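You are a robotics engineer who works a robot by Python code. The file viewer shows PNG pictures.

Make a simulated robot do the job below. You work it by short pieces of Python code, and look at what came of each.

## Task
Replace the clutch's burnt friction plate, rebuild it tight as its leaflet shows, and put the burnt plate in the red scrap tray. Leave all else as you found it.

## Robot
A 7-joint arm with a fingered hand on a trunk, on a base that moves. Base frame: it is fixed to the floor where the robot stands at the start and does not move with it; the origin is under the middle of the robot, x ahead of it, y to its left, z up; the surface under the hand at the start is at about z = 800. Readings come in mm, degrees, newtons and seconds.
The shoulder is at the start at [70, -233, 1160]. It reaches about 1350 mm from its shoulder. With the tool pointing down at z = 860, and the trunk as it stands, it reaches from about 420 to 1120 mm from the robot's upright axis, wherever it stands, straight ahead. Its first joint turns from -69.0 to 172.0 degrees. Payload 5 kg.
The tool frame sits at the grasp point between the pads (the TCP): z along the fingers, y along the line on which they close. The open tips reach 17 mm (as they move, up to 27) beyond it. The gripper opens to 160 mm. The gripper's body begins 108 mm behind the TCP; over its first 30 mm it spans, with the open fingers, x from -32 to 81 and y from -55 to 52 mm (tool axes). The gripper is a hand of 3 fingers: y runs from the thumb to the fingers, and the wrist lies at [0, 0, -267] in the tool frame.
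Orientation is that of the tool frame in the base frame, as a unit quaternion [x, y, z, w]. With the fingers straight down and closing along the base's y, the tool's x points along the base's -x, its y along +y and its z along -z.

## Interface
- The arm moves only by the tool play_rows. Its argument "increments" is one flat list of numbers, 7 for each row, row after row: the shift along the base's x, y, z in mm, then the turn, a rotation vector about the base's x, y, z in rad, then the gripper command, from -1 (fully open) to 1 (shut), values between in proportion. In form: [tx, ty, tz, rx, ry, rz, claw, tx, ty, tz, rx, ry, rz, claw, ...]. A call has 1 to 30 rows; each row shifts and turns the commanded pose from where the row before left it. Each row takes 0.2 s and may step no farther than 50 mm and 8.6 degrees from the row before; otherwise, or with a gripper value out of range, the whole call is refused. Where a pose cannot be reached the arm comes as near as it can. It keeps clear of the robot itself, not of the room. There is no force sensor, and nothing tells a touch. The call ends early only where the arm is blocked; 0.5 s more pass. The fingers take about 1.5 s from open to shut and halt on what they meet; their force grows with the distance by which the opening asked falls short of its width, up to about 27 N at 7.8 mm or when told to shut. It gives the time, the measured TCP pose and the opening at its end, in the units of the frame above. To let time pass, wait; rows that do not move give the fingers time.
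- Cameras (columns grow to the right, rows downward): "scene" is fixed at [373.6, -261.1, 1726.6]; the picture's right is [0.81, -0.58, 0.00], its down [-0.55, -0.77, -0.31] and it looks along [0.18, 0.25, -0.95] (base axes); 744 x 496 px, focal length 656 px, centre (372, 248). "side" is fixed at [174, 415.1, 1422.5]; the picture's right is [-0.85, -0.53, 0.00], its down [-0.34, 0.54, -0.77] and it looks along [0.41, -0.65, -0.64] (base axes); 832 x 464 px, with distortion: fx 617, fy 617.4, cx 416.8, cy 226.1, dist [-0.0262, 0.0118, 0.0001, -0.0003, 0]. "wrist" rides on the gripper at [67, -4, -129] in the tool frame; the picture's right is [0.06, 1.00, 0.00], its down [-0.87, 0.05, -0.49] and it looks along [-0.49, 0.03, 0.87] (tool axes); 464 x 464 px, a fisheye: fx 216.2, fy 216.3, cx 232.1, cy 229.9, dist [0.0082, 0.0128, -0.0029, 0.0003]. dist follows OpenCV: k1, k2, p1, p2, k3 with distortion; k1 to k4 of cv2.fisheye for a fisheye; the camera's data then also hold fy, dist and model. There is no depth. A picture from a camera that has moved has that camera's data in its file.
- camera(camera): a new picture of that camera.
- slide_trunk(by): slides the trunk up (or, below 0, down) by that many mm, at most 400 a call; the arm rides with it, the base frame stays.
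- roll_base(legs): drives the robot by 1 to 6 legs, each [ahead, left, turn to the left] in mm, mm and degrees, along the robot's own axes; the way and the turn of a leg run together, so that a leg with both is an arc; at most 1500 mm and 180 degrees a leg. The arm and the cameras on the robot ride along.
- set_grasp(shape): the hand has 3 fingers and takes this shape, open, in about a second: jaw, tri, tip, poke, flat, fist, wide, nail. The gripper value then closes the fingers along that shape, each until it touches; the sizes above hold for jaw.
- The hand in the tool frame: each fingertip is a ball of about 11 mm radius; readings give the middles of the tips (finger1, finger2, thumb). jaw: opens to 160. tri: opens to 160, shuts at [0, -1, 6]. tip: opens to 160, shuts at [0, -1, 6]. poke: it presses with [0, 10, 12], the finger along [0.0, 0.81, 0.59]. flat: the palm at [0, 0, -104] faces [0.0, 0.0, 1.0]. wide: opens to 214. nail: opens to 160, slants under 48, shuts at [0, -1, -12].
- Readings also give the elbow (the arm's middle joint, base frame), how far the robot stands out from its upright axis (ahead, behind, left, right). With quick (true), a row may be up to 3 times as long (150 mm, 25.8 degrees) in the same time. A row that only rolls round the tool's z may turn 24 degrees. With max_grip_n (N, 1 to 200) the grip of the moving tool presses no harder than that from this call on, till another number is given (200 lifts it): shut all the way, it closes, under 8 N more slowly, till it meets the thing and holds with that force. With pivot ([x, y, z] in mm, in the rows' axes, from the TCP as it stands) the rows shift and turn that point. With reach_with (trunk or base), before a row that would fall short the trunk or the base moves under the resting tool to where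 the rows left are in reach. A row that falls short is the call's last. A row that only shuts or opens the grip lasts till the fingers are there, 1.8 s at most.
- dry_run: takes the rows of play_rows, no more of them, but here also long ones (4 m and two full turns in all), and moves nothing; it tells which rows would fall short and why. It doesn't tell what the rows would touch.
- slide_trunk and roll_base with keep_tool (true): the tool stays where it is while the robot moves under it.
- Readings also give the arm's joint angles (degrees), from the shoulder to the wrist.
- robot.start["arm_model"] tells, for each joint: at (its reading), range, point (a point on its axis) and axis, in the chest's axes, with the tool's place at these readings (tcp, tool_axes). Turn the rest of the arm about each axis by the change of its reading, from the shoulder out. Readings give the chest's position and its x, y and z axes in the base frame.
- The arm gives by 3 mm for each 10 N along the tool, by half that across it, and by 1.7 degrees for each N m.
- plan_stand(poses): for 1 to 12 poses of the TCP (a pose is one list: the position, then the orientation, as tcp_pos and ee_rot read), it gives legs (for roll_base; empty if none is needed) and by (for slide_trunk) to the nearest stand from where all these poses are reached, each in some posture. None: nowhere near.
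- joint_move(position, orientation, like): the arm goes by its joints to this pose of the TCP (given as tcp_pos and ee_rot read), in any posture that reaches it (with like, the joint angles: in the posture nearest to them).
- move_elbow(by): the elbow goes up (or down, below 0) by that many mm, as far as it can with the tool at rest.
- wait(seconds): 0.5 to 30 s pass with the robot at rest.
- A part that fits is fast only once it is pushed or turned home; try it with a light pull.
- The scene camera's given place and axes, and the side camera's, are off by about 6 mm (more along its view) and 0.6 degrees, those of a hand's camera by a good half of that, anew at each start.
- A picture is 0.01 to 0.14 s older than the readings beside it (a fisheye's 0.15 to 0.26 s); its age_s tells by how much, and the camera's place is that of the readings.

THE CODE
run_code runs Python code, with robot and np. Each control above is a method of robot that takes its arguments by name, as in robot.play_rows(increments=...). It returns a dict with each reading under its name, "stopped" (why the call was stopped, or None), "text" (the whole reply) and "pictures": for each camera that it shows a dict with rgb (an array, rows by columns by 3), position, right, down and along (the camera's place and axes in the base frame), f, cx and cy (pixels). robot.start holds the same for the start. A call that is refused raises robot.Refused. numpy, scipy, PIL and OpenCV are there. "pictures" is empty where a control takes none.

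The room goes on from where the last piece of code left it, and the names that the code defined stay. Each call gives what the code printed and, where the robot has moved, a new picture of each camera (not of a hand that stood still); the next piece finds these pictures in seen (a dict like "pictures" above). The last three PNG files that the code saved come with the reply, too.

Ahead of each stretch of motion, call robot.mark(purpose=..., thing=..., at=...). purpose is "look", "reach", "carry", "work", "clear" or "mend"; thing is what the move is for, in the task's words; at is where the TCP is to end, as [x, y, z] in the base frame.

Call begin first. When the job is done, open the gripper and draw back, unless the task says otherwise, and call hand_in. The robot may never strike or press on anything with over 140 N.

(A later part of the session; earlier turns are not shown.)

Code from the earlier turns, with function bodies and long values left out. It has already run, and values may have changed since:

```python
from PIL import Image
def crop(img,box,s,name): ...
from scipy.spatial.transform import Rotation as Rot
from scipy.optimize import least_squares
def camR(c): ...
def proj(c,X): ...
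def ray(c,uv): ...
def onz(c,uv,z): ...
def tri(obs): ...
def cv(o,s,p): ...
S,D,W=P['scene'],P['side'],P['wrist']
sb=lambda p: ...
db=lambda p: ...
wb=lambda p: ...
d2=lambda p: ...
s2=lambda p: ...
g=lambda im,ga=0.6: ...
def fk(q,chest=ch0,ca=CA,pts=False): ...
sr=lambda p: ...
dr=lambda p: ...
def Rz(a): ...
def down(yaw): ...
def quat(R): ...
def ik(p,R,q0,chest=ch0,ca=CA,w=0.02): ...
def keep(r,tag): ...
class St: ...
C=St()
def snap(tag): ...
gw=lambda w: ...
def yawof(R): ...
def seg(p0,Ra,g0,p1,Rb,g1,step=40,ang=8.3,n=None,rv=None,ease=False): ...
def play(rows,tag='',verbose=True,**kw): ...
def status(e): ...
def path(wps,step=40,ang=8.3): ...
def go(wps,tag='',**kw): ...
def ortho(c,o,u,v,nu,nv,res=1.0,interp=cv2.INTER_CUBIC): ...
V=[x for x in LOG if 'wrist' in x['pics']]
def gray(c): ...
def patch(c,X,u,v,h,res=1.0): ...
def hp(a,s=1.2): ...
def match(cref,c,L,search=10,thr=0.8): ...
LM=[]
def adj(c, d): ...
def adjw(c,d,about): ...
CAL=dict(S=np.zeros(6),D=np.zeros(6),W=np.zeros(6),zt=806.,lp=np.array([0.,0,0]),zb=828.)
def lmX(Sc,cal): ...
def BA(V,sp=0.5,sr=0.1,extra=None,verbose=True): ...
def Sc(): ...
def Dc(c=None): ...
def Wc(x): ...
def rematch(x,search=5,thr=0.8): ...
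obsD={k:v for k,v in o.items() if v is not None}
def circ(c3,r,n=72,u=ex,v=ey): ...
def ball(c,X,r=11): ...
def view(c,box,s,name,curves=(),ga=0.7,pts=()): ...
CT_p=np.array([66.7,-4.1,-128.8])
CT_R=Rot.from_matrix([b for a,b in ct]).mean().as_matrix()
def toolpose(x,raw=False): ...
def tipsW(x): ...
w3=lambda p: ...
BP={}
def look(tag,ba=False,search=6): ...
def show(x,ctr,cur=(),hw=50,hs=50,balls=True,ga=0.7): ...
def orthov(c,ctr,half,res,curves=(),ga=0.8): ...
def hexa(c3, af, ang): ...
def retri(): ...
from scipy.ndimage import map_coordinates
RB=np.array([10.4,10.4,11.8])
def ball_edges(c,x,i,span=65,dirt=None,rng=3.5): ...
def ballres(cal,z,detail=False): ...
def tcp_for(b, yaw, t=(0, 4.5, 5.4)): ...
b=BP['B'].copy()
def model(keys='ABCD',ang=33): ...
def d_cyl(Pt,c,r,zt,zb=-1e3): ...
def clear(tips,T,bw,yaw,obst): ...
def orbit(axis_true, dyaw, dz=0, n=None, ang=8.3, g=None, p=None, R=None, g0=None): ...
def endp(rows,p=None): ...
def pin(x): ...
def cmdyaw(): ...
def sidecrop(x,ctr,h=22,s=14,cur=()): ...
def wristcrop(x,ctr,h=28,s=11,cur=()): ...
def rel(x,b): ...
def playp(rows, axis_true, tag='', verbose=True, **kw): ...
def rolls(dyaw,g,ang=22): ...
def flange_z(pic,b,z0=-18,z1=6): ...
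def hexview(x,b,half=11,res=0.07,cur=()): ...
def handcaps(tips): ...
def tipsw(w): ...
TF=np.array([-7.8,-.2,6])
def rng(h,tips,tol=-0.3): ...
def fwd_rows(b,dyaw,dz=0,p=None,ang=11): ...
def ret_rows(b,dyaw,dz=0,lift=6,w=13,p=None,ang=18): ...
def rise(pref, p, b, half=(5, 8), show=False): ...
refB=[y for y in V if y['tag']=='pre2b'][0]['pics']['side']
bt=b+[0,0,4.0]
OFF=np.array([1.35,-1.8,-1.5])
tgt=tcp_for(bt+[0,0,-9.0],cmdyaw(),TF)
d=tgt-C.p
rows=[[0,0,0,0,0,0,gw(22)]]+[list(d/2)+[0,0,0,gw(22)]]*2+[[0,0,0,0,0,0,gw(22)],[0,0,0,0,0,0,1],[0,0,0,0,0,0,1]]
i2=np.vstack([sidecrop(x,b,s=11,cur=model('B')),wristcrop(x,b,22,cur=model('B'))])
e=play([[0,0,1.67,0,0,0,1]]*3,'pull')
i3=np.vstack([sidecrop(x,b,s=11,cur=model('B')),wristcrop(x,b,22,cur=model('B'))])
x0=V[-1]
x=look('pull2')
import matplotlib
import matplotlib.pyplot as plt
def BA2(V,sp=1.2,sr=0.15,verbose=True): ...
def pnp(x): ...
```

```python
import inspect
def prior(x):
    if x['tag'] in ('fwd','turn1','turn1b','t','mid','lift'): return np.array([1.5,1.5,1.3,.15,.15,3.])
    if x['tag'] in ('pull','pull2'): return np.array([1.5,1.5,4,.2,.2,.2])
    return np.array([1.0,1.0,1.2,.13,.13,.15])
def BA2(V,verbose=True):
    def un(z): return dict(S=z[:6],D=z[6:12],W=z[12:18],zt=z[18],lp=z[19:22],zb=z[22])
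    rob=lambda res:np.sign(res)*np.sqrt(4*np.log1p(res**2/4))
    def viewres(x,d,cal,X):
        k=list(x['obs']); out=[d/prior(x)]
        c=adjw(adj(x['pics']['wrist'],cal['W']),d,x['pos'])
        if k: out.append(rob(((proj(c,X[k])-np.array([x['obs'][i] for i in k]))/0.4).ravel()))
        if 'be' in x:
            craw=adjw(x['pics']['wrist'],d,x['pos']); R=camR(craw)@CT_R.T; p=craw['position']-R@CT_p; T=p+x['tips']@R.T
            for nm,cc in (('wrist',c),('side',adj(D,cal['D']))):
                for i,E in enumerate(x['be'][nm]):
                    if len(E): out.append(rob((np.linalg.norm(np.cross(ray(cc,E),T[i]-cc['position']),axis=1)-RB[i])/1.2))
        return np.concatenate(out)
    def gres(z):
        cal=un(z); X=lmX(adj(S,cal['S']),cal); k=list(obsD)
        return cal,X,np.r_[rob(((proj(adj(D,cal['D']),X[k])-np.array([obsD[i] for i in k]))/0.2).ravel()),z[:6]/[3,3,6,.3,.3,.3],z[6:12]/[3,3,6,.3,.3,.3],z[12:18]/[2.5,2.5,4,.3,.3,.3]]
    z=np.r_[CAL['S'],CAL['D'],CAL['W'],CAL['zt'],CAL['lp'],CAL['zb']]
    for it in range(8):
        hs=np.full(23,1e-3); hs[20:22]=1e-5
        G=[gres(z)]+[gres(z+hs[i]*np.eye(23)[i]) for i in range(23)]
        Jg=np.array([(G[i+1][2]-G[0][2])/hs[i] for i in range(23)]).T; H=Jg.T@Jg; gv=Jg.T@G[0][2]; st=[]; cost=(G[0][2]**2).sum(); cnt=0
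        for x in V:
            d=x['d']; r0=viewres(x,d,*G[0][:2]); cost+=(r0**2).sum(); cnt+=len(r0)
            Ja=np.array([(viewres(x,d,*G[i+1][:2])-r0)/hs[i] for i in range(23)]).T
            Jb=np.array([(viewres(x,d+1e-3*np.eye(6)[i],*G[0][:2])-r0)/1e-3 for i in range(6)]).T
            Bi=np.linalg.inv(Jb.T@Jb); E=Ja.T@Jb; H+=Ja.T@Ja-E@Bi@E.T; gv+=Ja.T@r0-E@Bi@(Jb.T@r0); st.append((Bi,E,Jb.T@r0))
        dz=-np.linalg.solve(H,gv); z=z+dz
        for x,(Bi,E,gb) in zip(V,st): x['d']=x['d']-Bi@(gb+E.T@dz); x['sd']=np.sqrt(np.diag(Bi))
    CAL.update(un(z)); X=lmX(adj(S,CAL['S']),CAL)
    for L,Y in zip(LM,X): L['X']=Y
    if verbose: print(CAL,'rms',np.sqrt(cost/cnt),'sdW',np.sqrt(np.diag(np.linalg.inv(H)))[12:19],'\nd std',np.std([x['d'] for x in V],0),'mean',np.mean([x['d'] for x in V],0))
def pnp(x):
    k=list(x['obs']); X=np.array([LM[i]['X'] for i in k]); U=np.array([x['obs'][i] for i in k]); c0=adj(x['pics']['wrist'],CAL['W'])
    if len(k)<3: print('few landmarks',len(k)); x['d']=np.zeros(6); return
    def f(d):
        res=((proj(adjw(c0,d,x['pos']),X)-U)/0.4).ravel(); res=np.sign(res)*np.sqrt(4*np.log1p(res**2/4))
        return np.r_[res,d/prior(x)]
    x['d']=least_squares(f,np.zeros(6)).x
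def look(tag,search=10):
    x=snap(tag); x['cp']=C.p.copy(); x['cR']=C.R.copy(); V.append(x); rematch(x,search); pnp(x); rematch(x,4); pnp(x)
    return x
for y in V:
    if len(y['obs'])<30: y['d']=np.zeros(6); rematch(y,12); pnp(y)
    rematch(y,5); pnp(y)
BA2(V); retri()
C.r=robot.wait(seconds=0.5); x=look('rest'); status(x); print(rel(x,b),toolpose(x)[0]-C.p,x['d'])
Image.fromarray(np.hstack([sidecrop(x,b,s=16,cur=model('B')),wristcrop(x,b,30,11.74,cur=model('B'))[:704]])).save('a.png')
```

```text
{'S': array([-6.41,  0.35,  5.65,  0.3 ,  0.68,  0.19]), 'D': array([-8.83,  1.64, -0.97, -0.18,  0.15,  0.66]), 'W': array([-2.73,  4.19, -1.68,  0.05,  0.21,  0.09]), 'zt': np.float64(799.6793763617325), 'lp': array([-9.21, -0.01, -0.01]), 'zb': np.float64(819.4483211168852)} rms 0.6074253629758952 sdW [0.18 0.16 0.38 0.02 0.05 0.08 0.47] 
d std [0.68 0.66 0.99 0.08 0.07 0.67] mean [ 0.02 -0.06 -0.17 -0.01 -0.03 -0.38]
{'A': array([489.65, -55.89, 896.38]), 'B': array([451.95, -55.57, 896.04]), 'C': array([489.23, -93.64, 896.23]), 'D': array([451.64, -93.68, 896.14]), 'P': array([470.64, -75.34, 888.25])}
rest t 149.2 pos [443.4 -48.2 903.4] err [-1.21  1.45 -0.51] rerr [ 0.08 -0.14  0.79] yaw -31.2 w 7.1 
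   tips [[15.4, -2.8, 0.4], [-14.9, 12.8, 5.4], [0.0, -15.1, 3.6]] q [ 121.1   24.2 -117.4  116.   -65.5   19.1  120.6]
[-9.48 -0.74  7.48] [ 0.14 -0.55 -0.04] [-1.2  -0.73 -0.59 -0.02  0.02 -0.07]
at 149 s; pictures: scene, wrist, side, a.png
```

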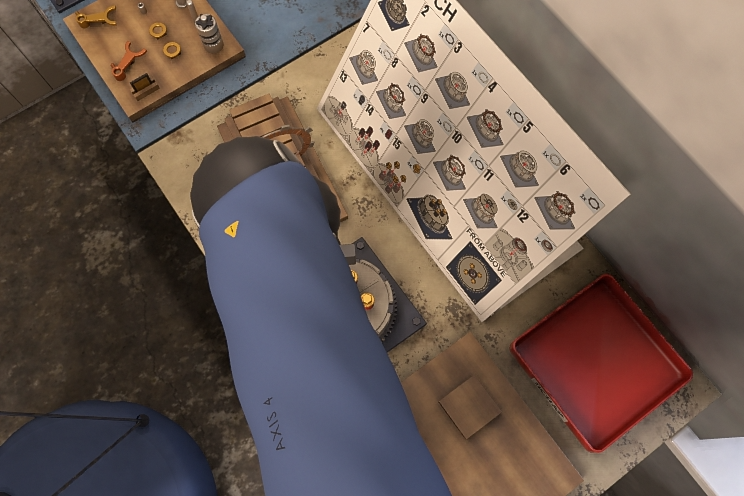

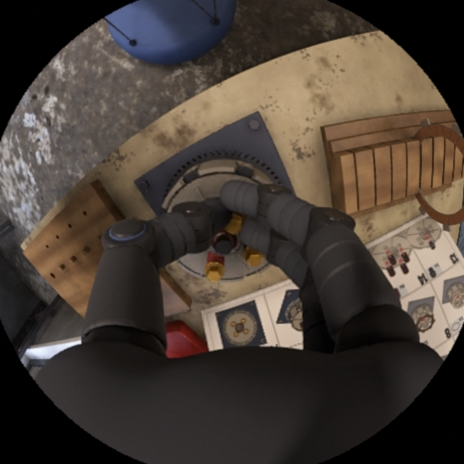

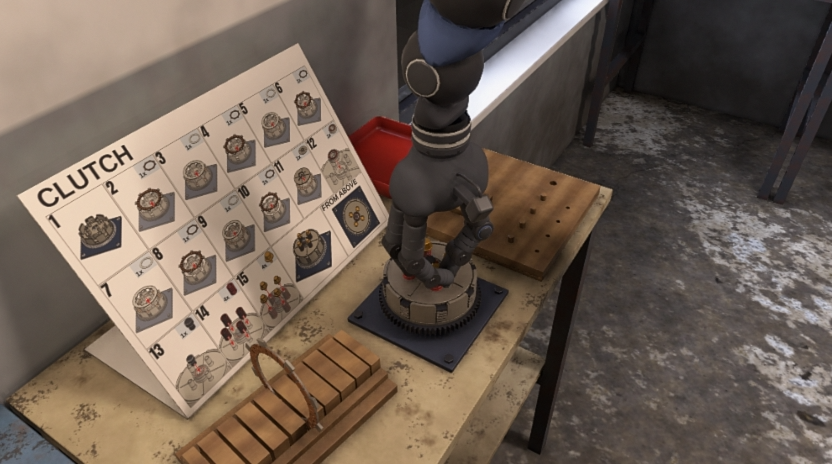

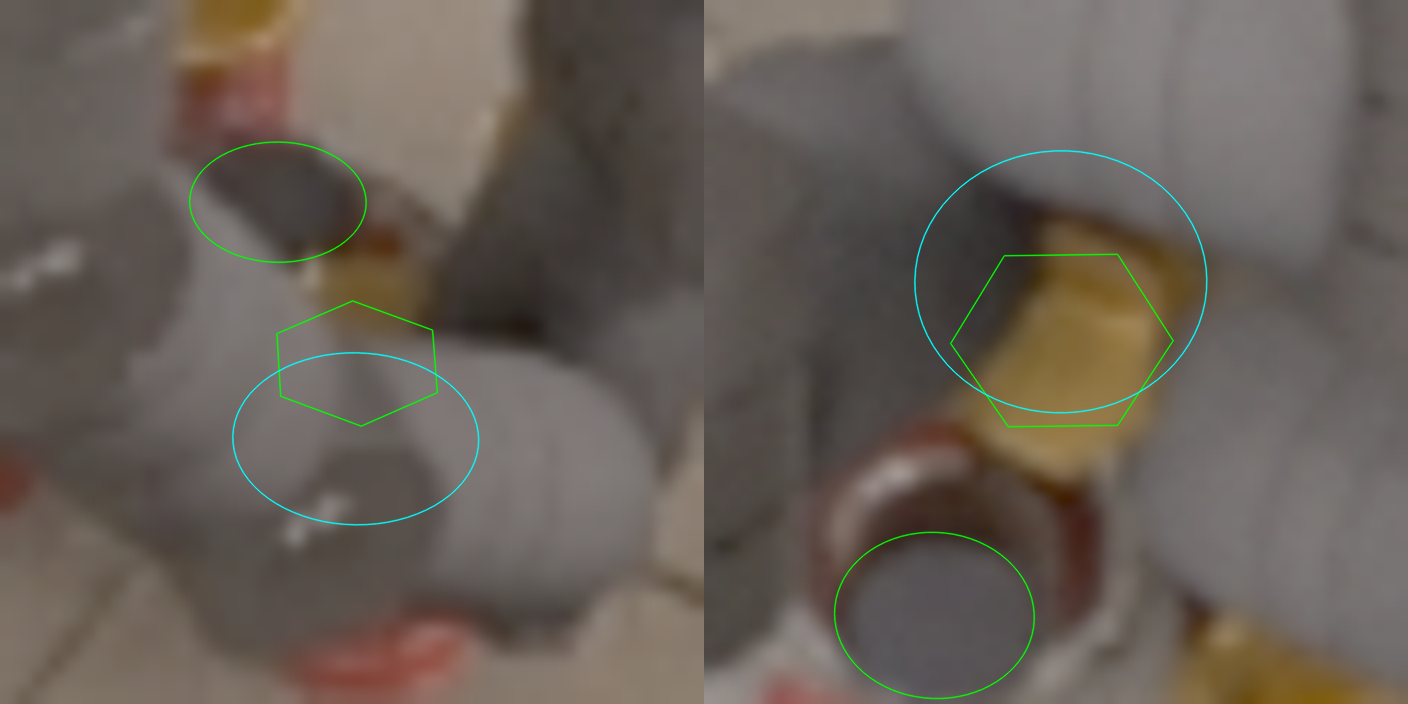

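```python
b=np.array([452.1,-55.6,896.3])
OFF=np.array([0.6,-1.0,-1.0])
robot.mark(purpose='work',thing='clutch bolt',at=list(map(float,C.p+OFF)))
rows=orbit(b,90,1.5,ang=8.3,g=1)
e=play(rows,'fwd',max_grip_n=200); x=look('fwd'); print(rel(x,b),toolpose(x)[0]-C.p); hv=[hexview(x,b+[0,0,4.5])]
rows=ret_rows(b,-70-cmdyaw(),1.5,lift=4)+[[0,0,0,0,0,0,gw(13)]]
e=play(rows,'open',quick=True); x=look('open'); rs=rise(refB,x['pics']['side'],b); print(rel(x,b),toolpose(x)[0]-C.p,rs); hv.append(hexview(x,b+[0,0,rs[0]-.3]))
Image.fromarray(np.hstack(hv)).save('a.png')
Image.fromarray(np.hstack([sidecrop(x,b,s=16,cur=model('B')),wristcrop(x,b,22,16,cur=model('B'))])).save('b.png')
```

```text
fwd t 151.8 pos [445.4 -62.1 903.5] err [-1.15 -0.61 -1.91] rerr [0.1  0.06 0.57] yaw 58.6 w 5.2 
   tips [[14.9, -2.9, 0.5], [-14.7, 12.0, 4.7], [-0.4, -14.3, 3.0]] q [ 126.3   22.6 -124.9  116.7  -58.4   21.2   31.3]
[-8.99 -0.89  8.85] [-0.23 -1.1  -0.29]
open t 154.9 pos [449.1 -46.4 906.2] err [-0.02  0.06 -0.71] rerr [-0.13 -0.19  0.52] yaw -69.5 w 13.5 
   tips [[15.3, 17.1, 6.2], [-15.1, 16.3, 6.7], [1.3, -19.3, 5.0]] q [ 118.9   24.5 -114.5  114.9  -68.6   18.4  158. ]
[-9.29 -1.18  9.96] [ 0.79 -0.06 -0.63] (np.float64(4.85), np.float64(0.9))
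at 155 s; pictures: scene, wrist, side, a.png, b.png
```

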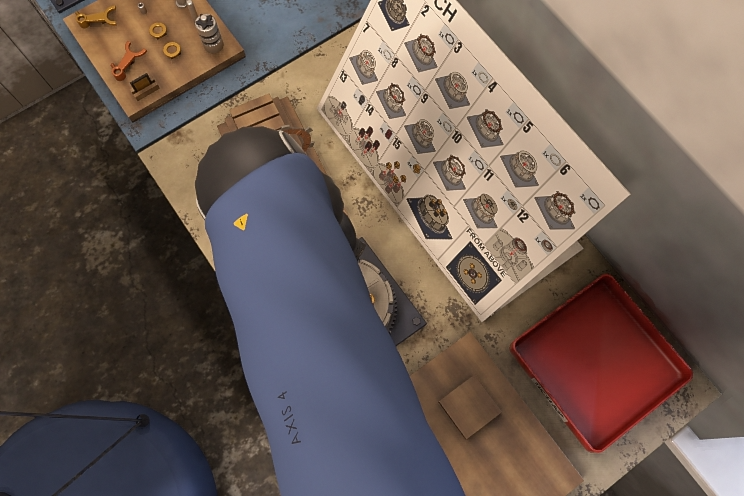

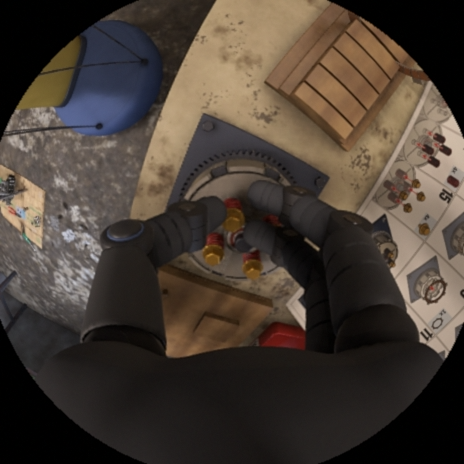

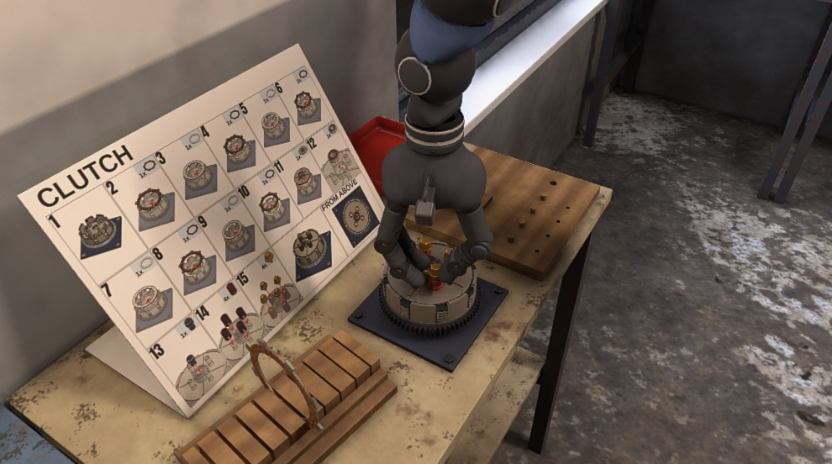

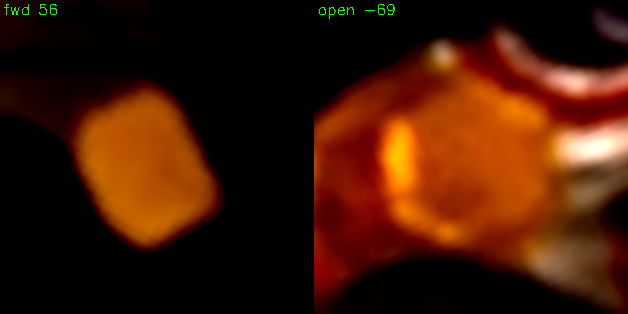

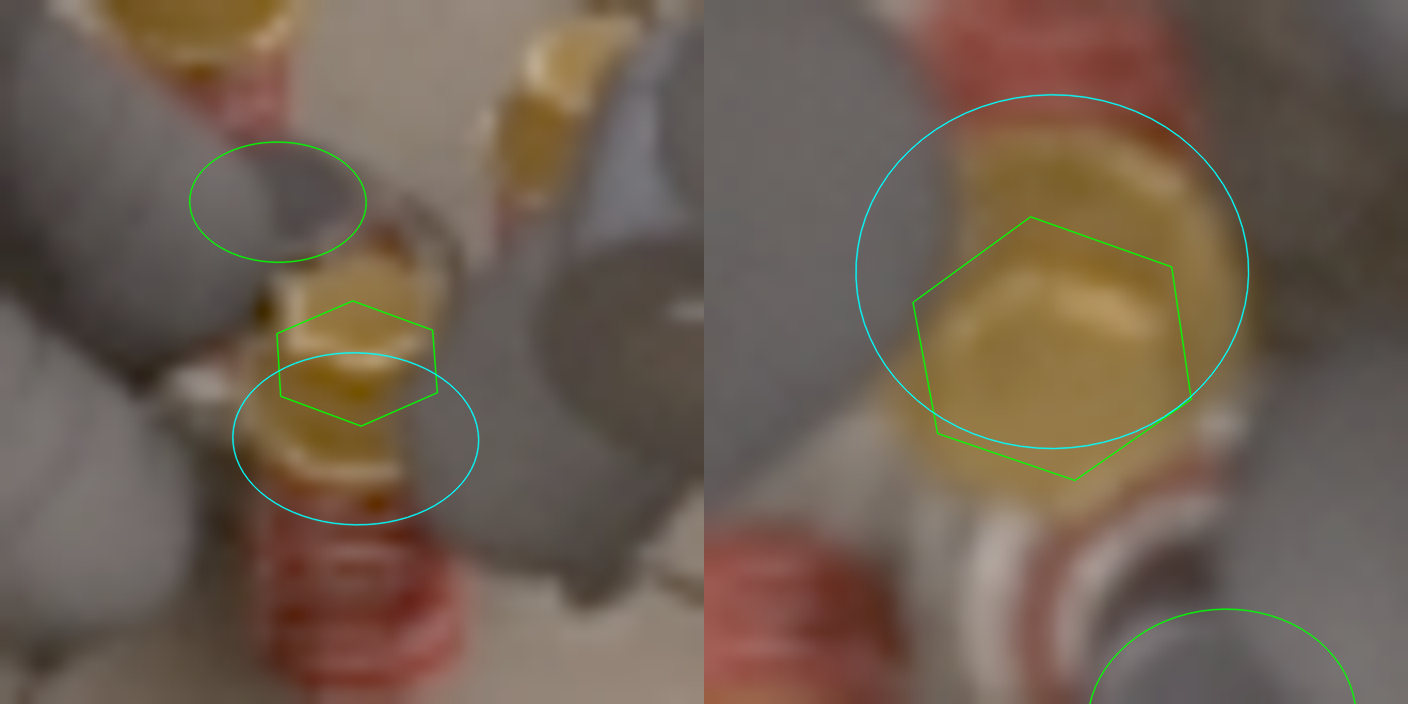

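```python
OFF=toolpose(x)[0]-C.p
bt=b+[0,0,4.4]
d=tcp_for(bt+[0,0,-0.3],cmdyaw(),[-8,0.3,6])-C.p; print(d)
rows=[list(d)+[0,0,0,C.g],[0,0,0,0,0,0,1],[0,0,0.5,0,0,0,1],[0,0,0.5,0,0,0,1],[0,0,0,0,0,0,1]]
rows+=orbit(b,42,1.5,g=1,p=endp(rows))+[[0,0,0,0,0,0,1]]
e=play(rows,'mid'); x=look('mid'); print(rel(x,b),toolpose(x)[0]-C.p)
i1=np.vstack([sidecrop(x,b,s=11,cur=model('B')),wristcrop(x,b,22,cur=model('B'))])
e=play(orbit(b,66,5.5,g=1)+[[0,0,0,0,0,0,1]],'fwd'); x=look('fwd'); print(rel(x,b),toolpose(x)[0]-C.p)
i2=np.vstack([sidecrop(x,b,s=11,cur=model('B')),wristcrop(x,b,22,cur=model('B'))])
Image.fromarray(np.hstack([i1,i2])).save('a.png')
```

```text
[-0.82 -1.67  0.12]
mid t 158.0 pos [442.9 -52.4 907.6] err [-1.21 -0.35 -1.93] rerr [-0.08  0.14  0.71] yaw -27.3 w 3.5 
   tips [[14.8, 0.2, 2.7], [-14.4, 12.3, 6.6], [0.4, -13.2, 3.5]] q [ 121.4   24.4 -117.5  116.2  -65.6   19.4  116.6]
[-8.15  0.96 10.59] [ 0.3  -0.65 -2.65]
fwd t 160.2 pos [443.8 -60.2 912. ] err [-1.39  0.5  -3.03] rerr [0.36 0.   0.9 ] yaw 38.9 w 1.9 
   tips [[14.8, 3.9, 5.2], [-14.8, 9.5, 6.3], [-0.4, -11.8, 4.6]] q [ 126.1   23.3 -123.4  116.7  -59.7   21.6   50.7]
[-8.27  0.27 17.21] [ 0.68 -0.39 -1.53]
at 160 s; pictures: scene, wrist, side, a.png
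```

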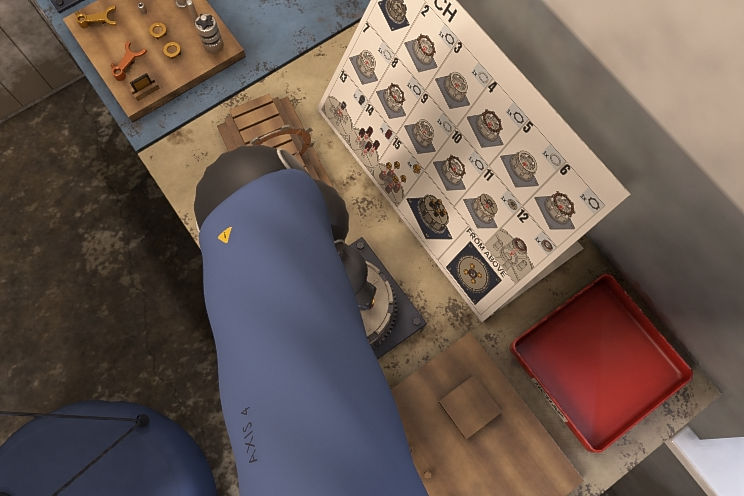

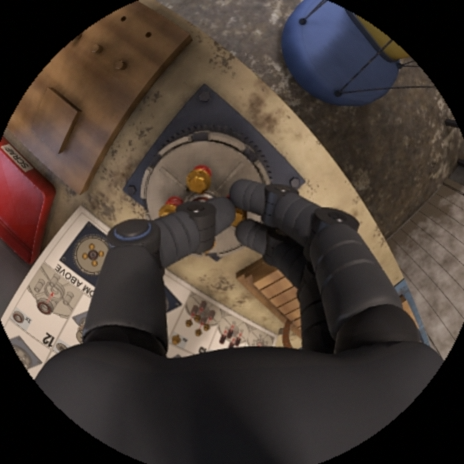

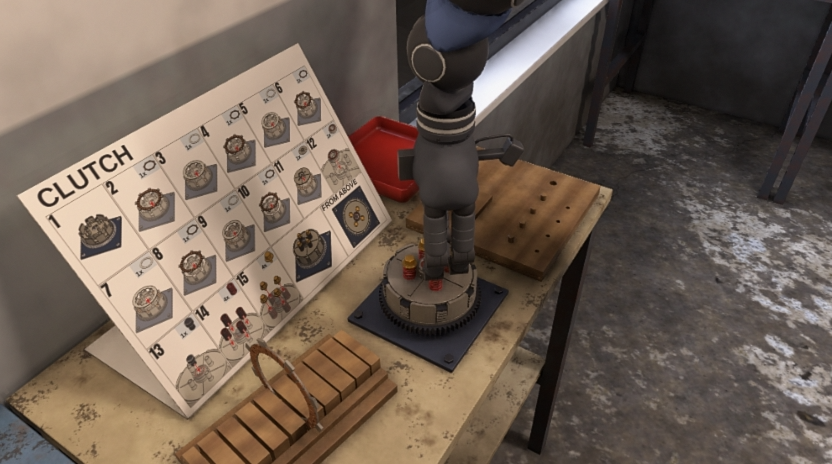

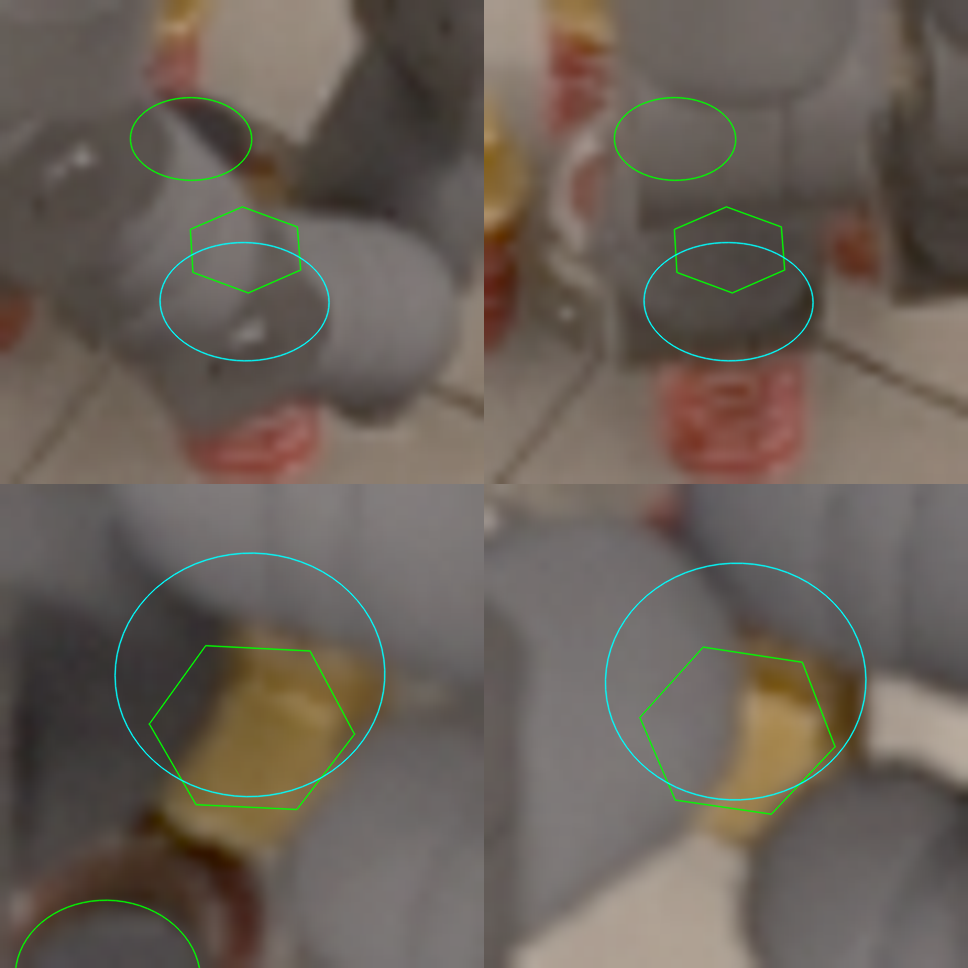

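```python
def rimz(p_,b,cols=(-2.5,-1.5,-.5,.5,1.5)):
    d=Dc(p_); v=d['position'][:2]-b[:2]; v/=np.linalg.norm(v); t=np.array([-v[1],v[0]])
    zs=np.arange(-14,4,0.05); prof=0; im=p_['rgb'].astype(float)@[.299,.587,.114]
    for s in cols:
        xy=b[:2]+v*np.sqrt(9.0**2-s*s)+t*s; uv=proj(d,np.c_[np.tile(xy,(len(zs),1)),896.3+zs])
        prof=prof+map_coordinates(im,[uv[:,1],uv[:,0]],order=3)/len(cols)
    gr=np.gradient(prof); 
    from scipy.signal import find_peaks
    pk=find_peaks(prof,prominence=3)[0]; return zs,prof,zs[pk].round(2),zs[gr.argmax()]
strips=[]
for y in V:
    if y['tag'] in('pre2b','open') and yawof(y['R'])<-28:
        zs,pr,pk,gm=rimz(y['pics']['side'],b); print(round(yawof(y['R'])),pk,round(gm,2))
        strips.append(view(Dc(y['pics']['side']),(432,258,440,294),10,None,[],0.55))
Image.fromarray(np.hstack(strips)).resize((80*len(strips),720)).save('a.png')
```

```text
-82 [-12.05  -7.2   -1.75] -8.9
-66 [-12.   -7.2  -1.4] -8.9
-66 [-12.15  -6.9 ] -8.65
-61 [-12.05  -6.7 ] 3.95
-61 [-12.2   -6.6   -0.75] 3.95
-61 [-12.15  -6.65  -0.35] 3.95
-52 [-6.4] 3.95
-32 [-12.05  -5.45] 3.95
-29 [] 3.95
-68 [-12.   -5.8] 3.95
-68 [-5.3  0.6] 3.95
-68 [-12.15  -5.  ] -6.3
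-67 [-5.    0.75] -6.35
-69 [-4.6   1.35] -6.05
-69 [-12.05  -4.1 ] -5.8
-70 [-12.15  -3.6 ] -5.05
-69 [-7.95 -3.35] -4.5
-69 [-3.3] -4.45
-31 [-8.7 -2.4] -4.75
-69 [-11.85  -3.25] -4.45
at 160 s; pictures: a.png
```

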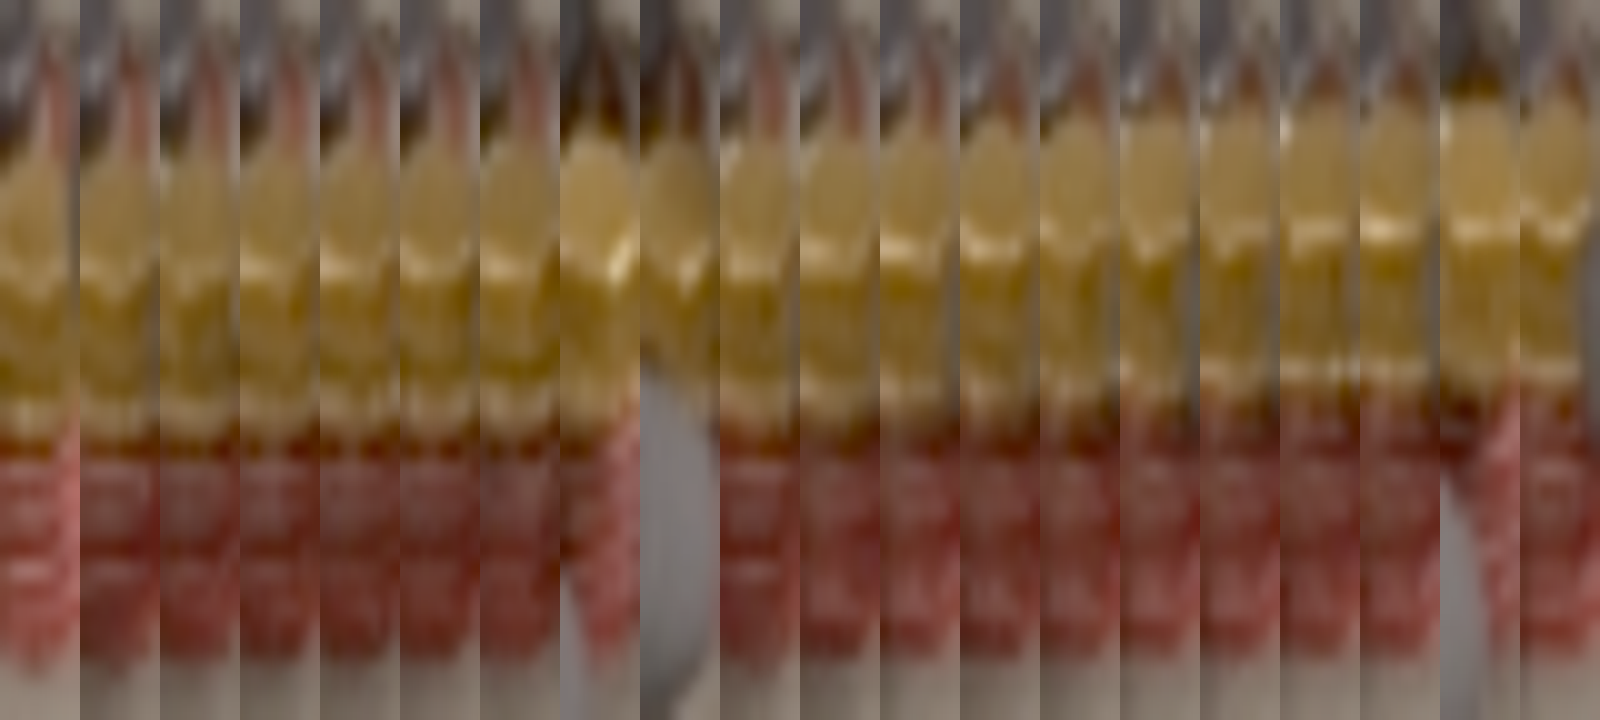

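```python
OFF=np.array([0.7,-0.3,-1.0])
tgt=tcp_for(b+[0,0,-6.8],-38,TF)
robot.mark(purpose='reach',thing='clutch bolt',at=list(map(float,tgt+OFF)))
rows=[[0,0,0,0,0,0,gw(14)]]+orbit(b,-38-cmdyaw(),0,ang=16,g=gw(18))
for r_ in rows[-3:]: r_[6]=gw(23)
d=tgt-endp(rows); rows+=[list(d/4)+[0,0,0,gw(23)]]*4+[[0,0,0,0,0,0,gw(23)]]
e=play(rows,'open',quick=True)
x=look('open'); print(rel(x,b),toolpose(x)[0]-C.p,rimz(x['pics']['side'],b)[2:]); i1=np.vstack([sidecrop(x,b,s=11,cur=model('B')),wristcrop(x,b,22,cur=model('B'))])
OFF=toolpose(x)[0]-C.p; d=tcp_for(b+[0,0,-6.8],-38,TF)-C.p; print(d)
robot.mark(purpose='work',thing='clutch bolt',at=list(map(float,tgt+OFF+[0,0,6])))
e=play([list(d)+[0,0,0,gw(23)],[0,0,0,0,0,0,1],[0,0,0,0,0,0,1],[0,0,0,0,0,0,1]],'shut')
x=look('shut'); print(rel(x,b),toolpose(x)[0]-C.p); i2=np.vstack([sidecrop(x,b,s=11,cur=model('B')),wristcrop(x,b,22,cur=model('B'))])
e=play(orbit(b,16,6,n=6,g=1)+[[0,0,0,0,0,0,1]],'lift')
x=look('lift'); print(rel(x,b),toolpose(x)[0]-C.p); i3=np.vstack([sidecrop(x,b,s=11,cur=model('B')),wristcrop(x,b,22,cur=model('B'))])
Image.fromarray(np.hstack([i1,i2,i3])).save('a.png')
```

```text
open t 163.5 pos [445.8 -50.9 893.4] err [ 0.42 -0.56 -3.1 ] rerr [0.15 0.07 0.66] yaw -37.3 w 23.7 
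   tips [[15.2, 21.6, 5.9], [-15.2, 21.6, 5.0], [-0.1, -23.4, 5.5]] q [ 120.1   24.3 -117.4  115.8  -65.7   18.3  126.5]
[-7.27  0.26 -1.68] [ 0.8  -1.04 -1.87] (array([-11.95,  -8.45,  -2.85]), np.float64(-4.399999999999864))
[-0.1   0.74  0.87]
shut t 165.4 pos [445.3 -51.  893.4] err [ 0.02 -1.4  -3.97] rerr [0.15 0.07 0.66] yaw -37.3 w 8.4 
   tips [[14.4, -2.7, -0.3], [-15.6, 13.1, 6.2], [-0.9, -15.7, 2.9]] q [ 120.    24.3 -117.4  115.9  -65.7   18.3  126.5]
[-7.53  0.74 -2.71] [ 0.38 -2.   -3.77]
lift t 167.3 pos [443.6 -53.6 895.5] err [-0.55 -2.15 -7.87] rerr [-0.05  0.36  0.68] yaw -21.3 w 4.3 
   tips [[15.8, -5.8, -0.6], [-15.2, 13.6, 7.5], [0.7, -16.6, 3.9]] q [ 121.3   24.1 -118.7  116.3  -64.4   19.   110.9]
[-7.63  1.16 -1.15] [ 0.42 -2.43 -8.19]
at 167 s; pictures: scene, wrist, side, a.png
```

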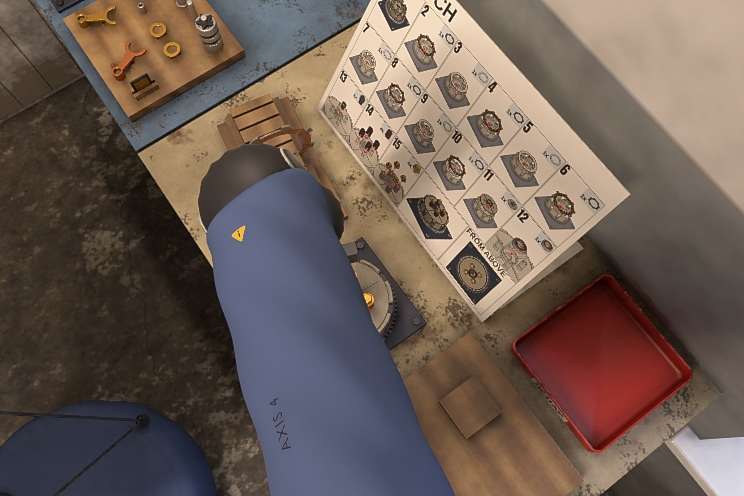

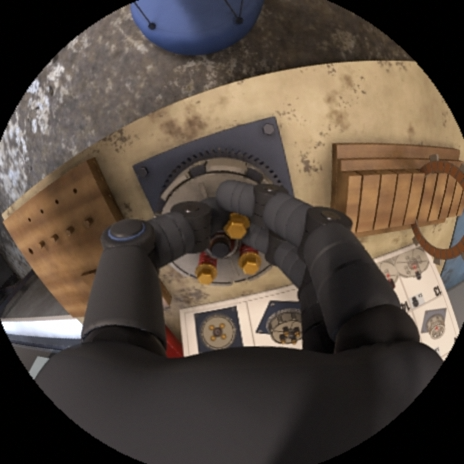

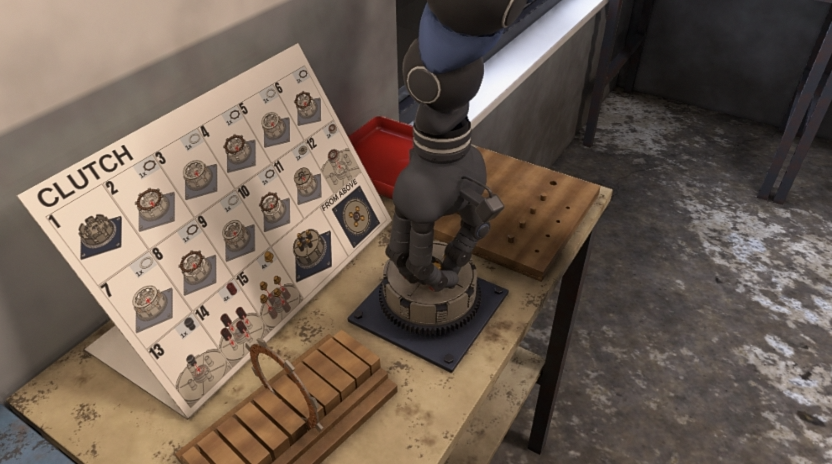

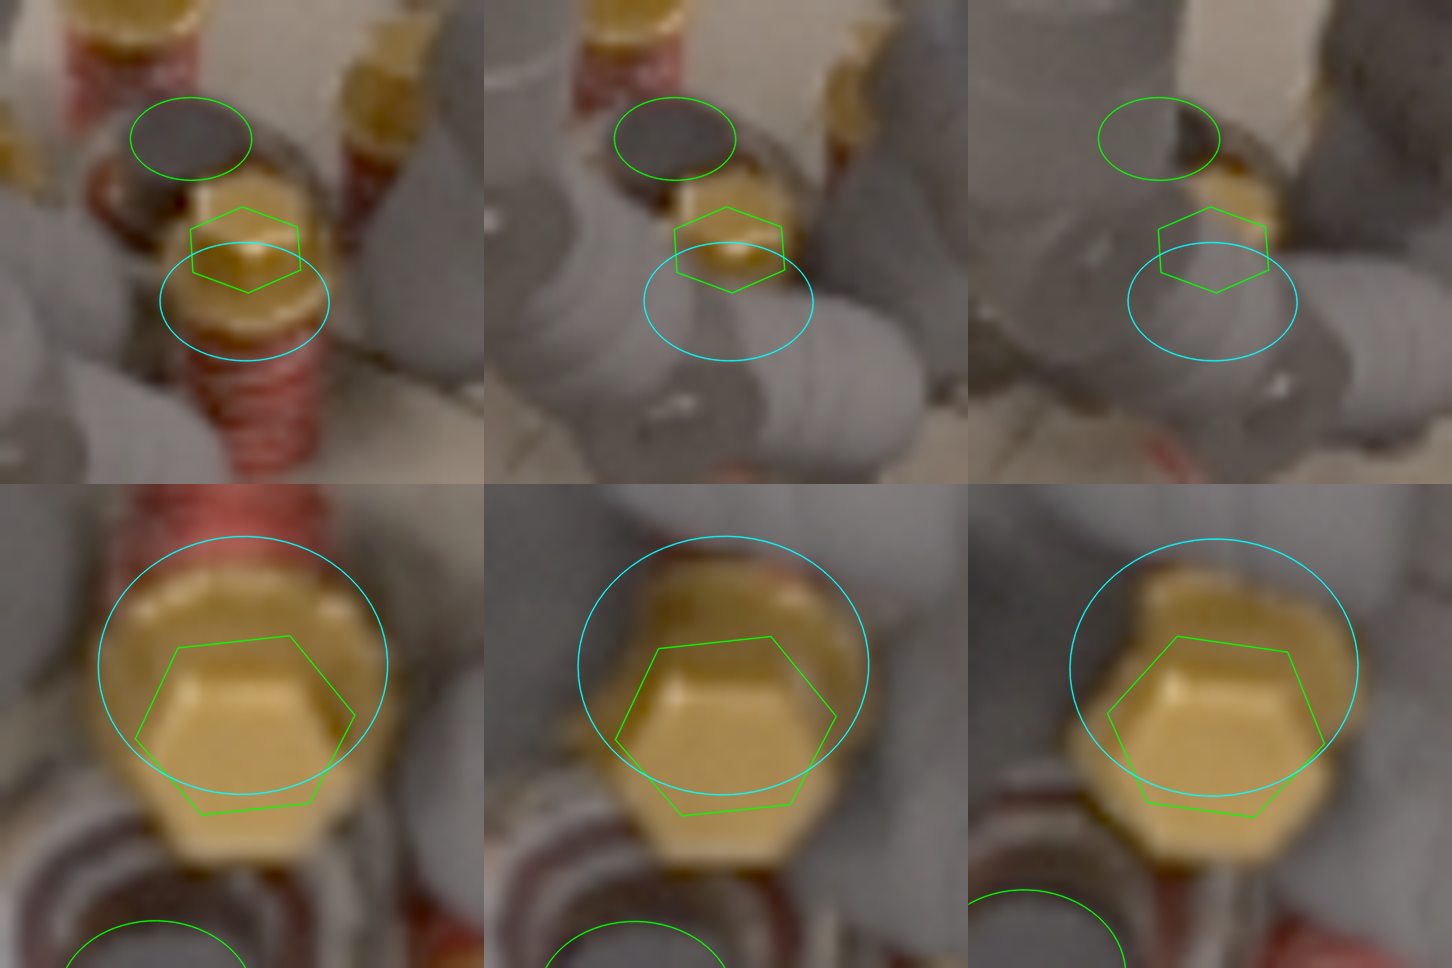

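```python
def rimw(x,b,guess):
    # height gain of the flange's near rim in the hand camera
    c=Wc(x); v=c['position'][:2]-b[:2]; v/=np.linalg.norm(v); t=np.array([-v[1],v[0]])
    zs=np.arange(guess-12.5,guess-3.5,0.05); im=c['rgb'].astype(float); pr=0
    for a in np.radians(np.arange(-14,30,4)):
        xy=b[:2]+9.3*(v*np.cos(a)+t*np.sin(a)*(1 if (t@toolpose(x)[1][:2,1])>0 else -1)); uv=proj(c,np.c_[np.tile(xy,(len(zs),1)),896.3+zs])
        pr=pr+map_coordinates(im[...,1],[uv[:,1],uv[:,0]],order=3)
    return round(zs[np.gradient(pr).argmax()],2)
gs=[0,.2,.4,.6,.8,1,1.2,1.6,1.9,2.2,2.5,2.8,3.1,3.4,3.7,4,4.3]
print([rimw(y,b,g_) for y,g_ in zip([y for y in V if y['tag'] in('pre3','open') and yawof(y['R'])<-50],gs)])
def cycle(b,rs,T,y0,y1,ynext=None,Tn=None,bias=0.8,w=13,lift=4,ang=11,eff=0.97,tag='open'):
    # from the open pose at y0: pinch, turn to y1, let go and swing back
    global OFF
    sgn=np.sign(y1-y0); dz=(y1-y0)/360*eff
    d=tcp_for(b+[0,0,rs-0.2],y0,T)-C.p
    rows=[list(d)+[0,0,0,C.g]] if np.linalg.norm(d)>0.7 else []
    rows+=[[0,0,0,0,0,0,1],[0,0,bias,0,0,0,1]]
    rows+=orbit(b,y1-y0,dz,ang=ang,g=1,p=endp(rows))
    ynext=y0 if ynext is None else ynext; g_=gw(w)
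    rows+=[[0,0,0,0,0,0,g_],[0,0,lift,0,0,0,g_]]
    o=orbit(b,ynext-y1,0,ang=20,g=g_,p=endp(rows)); rows+=o
    d=tcp_for(b+[0,0,rs+dz-0.2],ynext,T if Tn is None else Tn)-endp(rows)
    rows+=[list(d)+[0,0,0,g_],[0,0,0,0,0,0,g_]]
    e=play(rows,tag,verbose=False,quick=True); x=look(tag); o_=toolpose(x)[0]-C.p; OFF=0.3*OFF+0.7*o_
    return rs+dz,x
T2=np.array([-8,0.3,6.]); T1=np.array([8,0.3,6.])
rs=4.55; OFF=np.array([0.7,-0.9,-1.6])
robot.mark(purpose='work',thing='clutch bolt',at=list(map(float,tcp_for(b+[0,0,rs],-70,T2)+OFF)))
rows=[[0,0,-6,0,0,0,1],[0,0,0,0,0,0,gw(21)],[0,0,7,0,0,0,gw(21)],[0,0,7,0,0,0,gw(15)]]
rows+=orbit(b,-70-cmdyaw(),0,ang=16,g=gw(13),p=endp(rows)); d=tcp_for(b+[0,0,rs-.2],-70,T2)-endp(rows); rows+=[list(d)+[0,0,0,gw(13)],[0,0,0,0,0,0,gw(13)]]
play(rows,'open',quick=True); x=look('open'); OFF=toolpose(x)[0]-C.p
ims=[]
def rep(x,b,rs):
    print('rs %.2f'%rs,'rel',rel(x,b+[0,0,rs]),'off',toolpose(x)[0]-C.p,'rimw',rimw(x,b,rs),'side',rimz(x['pics']['side'],b)[2:],x['tips'][:,1])
    ims.append(np.vstack([sidecrop(x,b,18,8,cur=[circ(b+[0,0,rs-8],9.5)]),wristcrop(x,b,18,8,cur=[circ(b+[0,0,rs-8],9.5)])]))
rep(x,b,rs)
for i in range(4):
    rs,x=cycle(b,rs,T2,-70,62); rep(x,b,rs)
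Image.fromarray(np.hstack(ims)).save('a.png')
```

```text
[np.float64(-7.35), np.float64(-7.75), np.float64(-7.7), np.float64(-7.3), np.float64(-8.1), np.float64(-7.45), np.float64(-7.65), np.float64(-7.35), np.float64(-6.6), np.float64(-6.45), np.float64(-4.75), np.float64(-5.1), np.float64(-5.4), np.float64(-5.25), np.float64(-4.7), np.float64(-3.75), np.float64(-5.05)]
open t 170.2 pos [448.5 -46.6 905.1] err [ 0.12  0.69 -3.15] rerr [0.07 0.09 0.78] yaw -69.2 w 13.4 
   tips [[15.2, 15.8, 5.6], [-15.9, 17.1, 5.8], [-0.3, -18.6, 5.6]] q [ 119.1   24.7 -114.8  115.   -68.3   18.8  157.7]
rs 4.55 rel [-8.22  0.33  4.98] off [ 0.53 -0.75 -2.4 ] rimw -3.4 side (array([-11.95,  -3.  ]), np.float64(-4.299999999999862)) [ 15.8  17.1 -18.6]
rs 4.91 rel [-7.63  0.46  5.5 ] off [ 0.44 -1.19 -2.69] rimw -3.59 side (array([-12.  ,  -8.15,  -3.05]), np.float64(-4.349999999999863)) [ 15.8  16.4 -18.3]
rs 5.26 rel [-8.44 -0.41  5.87] off [ 0.93 -0.42 -2.52] rimw -3.99 side (array([-11.95,  -8.05,  -3.1 ]), np.float64(-4.349999999999863)) [ 16.5  16.8 -19.5]
rs 5.62 rel [-7.26  0.32  5.69] off [ 0.97 -1.37 -2.62] rimw -3.68 side (array([-12.  ,  -8.1 ,  -3.05]), np.float64(-4.399999999999864)) [ 16.5  16.8 -18.2]
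rs 5.97 rel [-8.01  0.92  5.64] off [ 0.29 -1.39 -2.73] rimw -3.93 side (array([-12.  ,  -8.1 ,  -3.05,   2.  ]), np.float64(-4.399999999999864)) [ 16.5  16.8 -18.8]
at 195 s; pictures: scene, wrist, side, a.png
```

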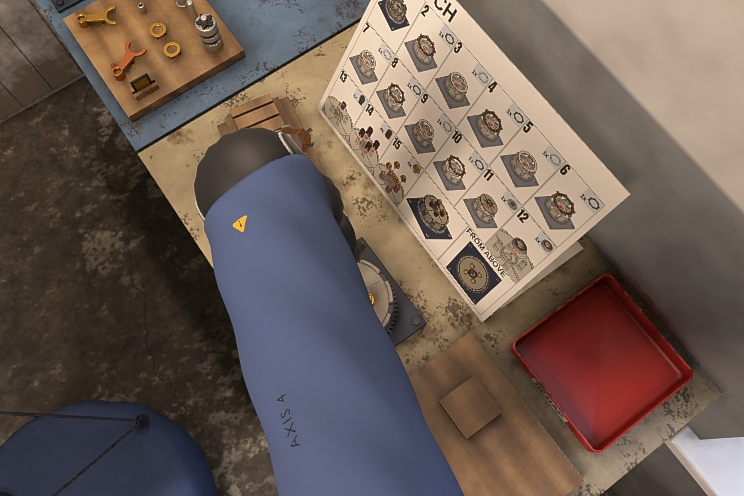

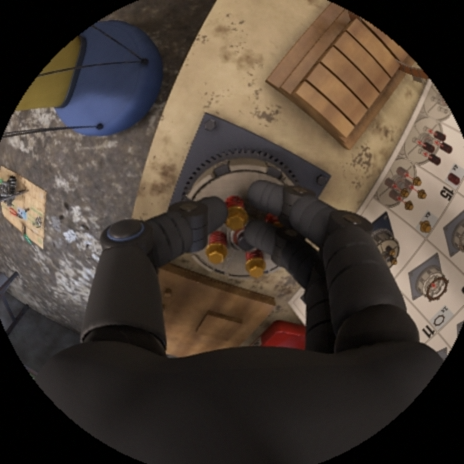

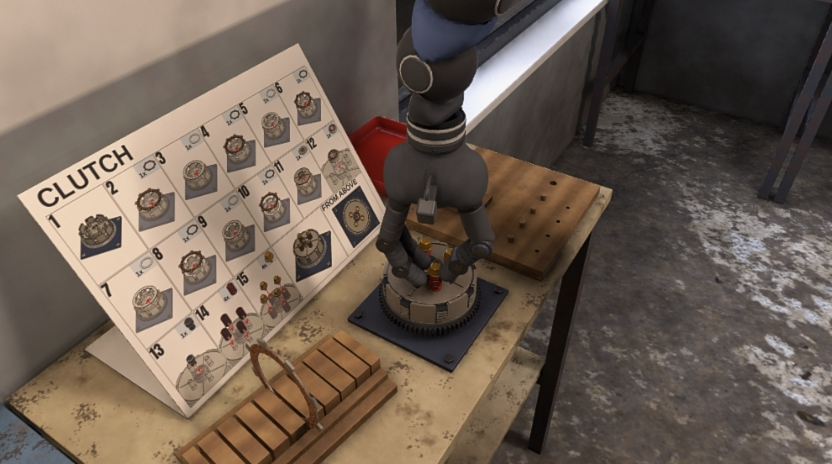

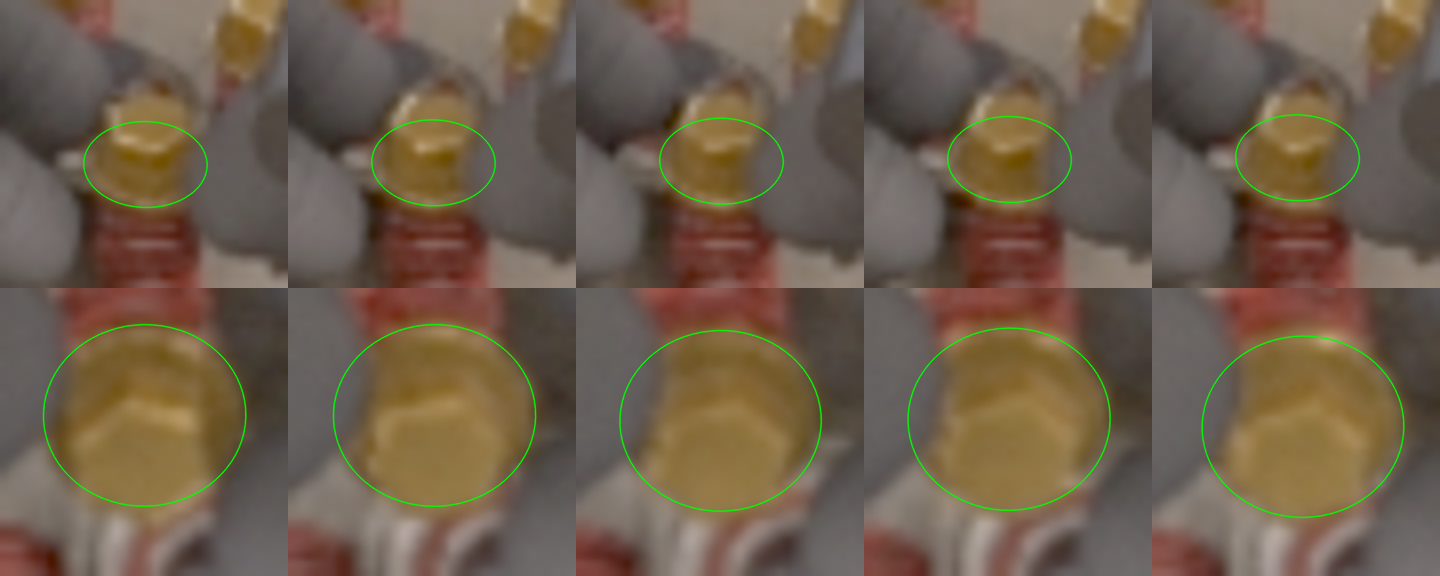

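```python
rs=4.3
obst={'P':(BP['P'],7,888.4),'boss':(BP['P'],16.5,880)}
for k in 'AD': obst[k+'h']=(BP[k],6.6,896.3); obst[k+'f']=(BP[k],9.5,889)
TV=np.array([0,4.5,6.])
for w in (10,2):
    print(w,[(y,)+clear(tipsw(w),TV,b+[0,0,rs-.3],y,obst) for y in range(-50,25,10)])
Image.fromarray(np.hstack([hexview(x,b+[0,0,rs]),orthov(Wc(x),b+[0,0,rs],11,0.07,[hexa(b+[0,0,rs],12,9)],0.6)])).resize((1256,628)).save('a.png')
```

```text
10 [(-50, 'n2:P', np.float64(0.6)), (-40, 'n2:Ah', np.float64(0.8)), (-30, 'nt:Dh', np.float64(0.5)), (-20, 'nt:Dh', np.float64(-0.8)), (-10, 'th:Dh', np.float64(-0.4)), (0, 'th:Dh', np.float64(-0.9)), (10, 'nt:P', np.float64(-2.4)), (20, 'nt:P', np.float64(-2.4))]
2 [(-50, 'n2:P', np.float64(-1.9)), (-40, 'n2:P', np.float64(1.3)), (-30, 'n2:Af', np.float64(2.2)), (-20, 'n2:Af', np.float64(1.7)), (-10, 'n2:Af', np.float64(1.9)), (0, 'nt:P', np.float64(-0.6)), (10, 'nt:P', np.float64(-2.4)), (20, 'nt:P', np.float64(-2.4))]
at 195 s; pictures: a.png
```

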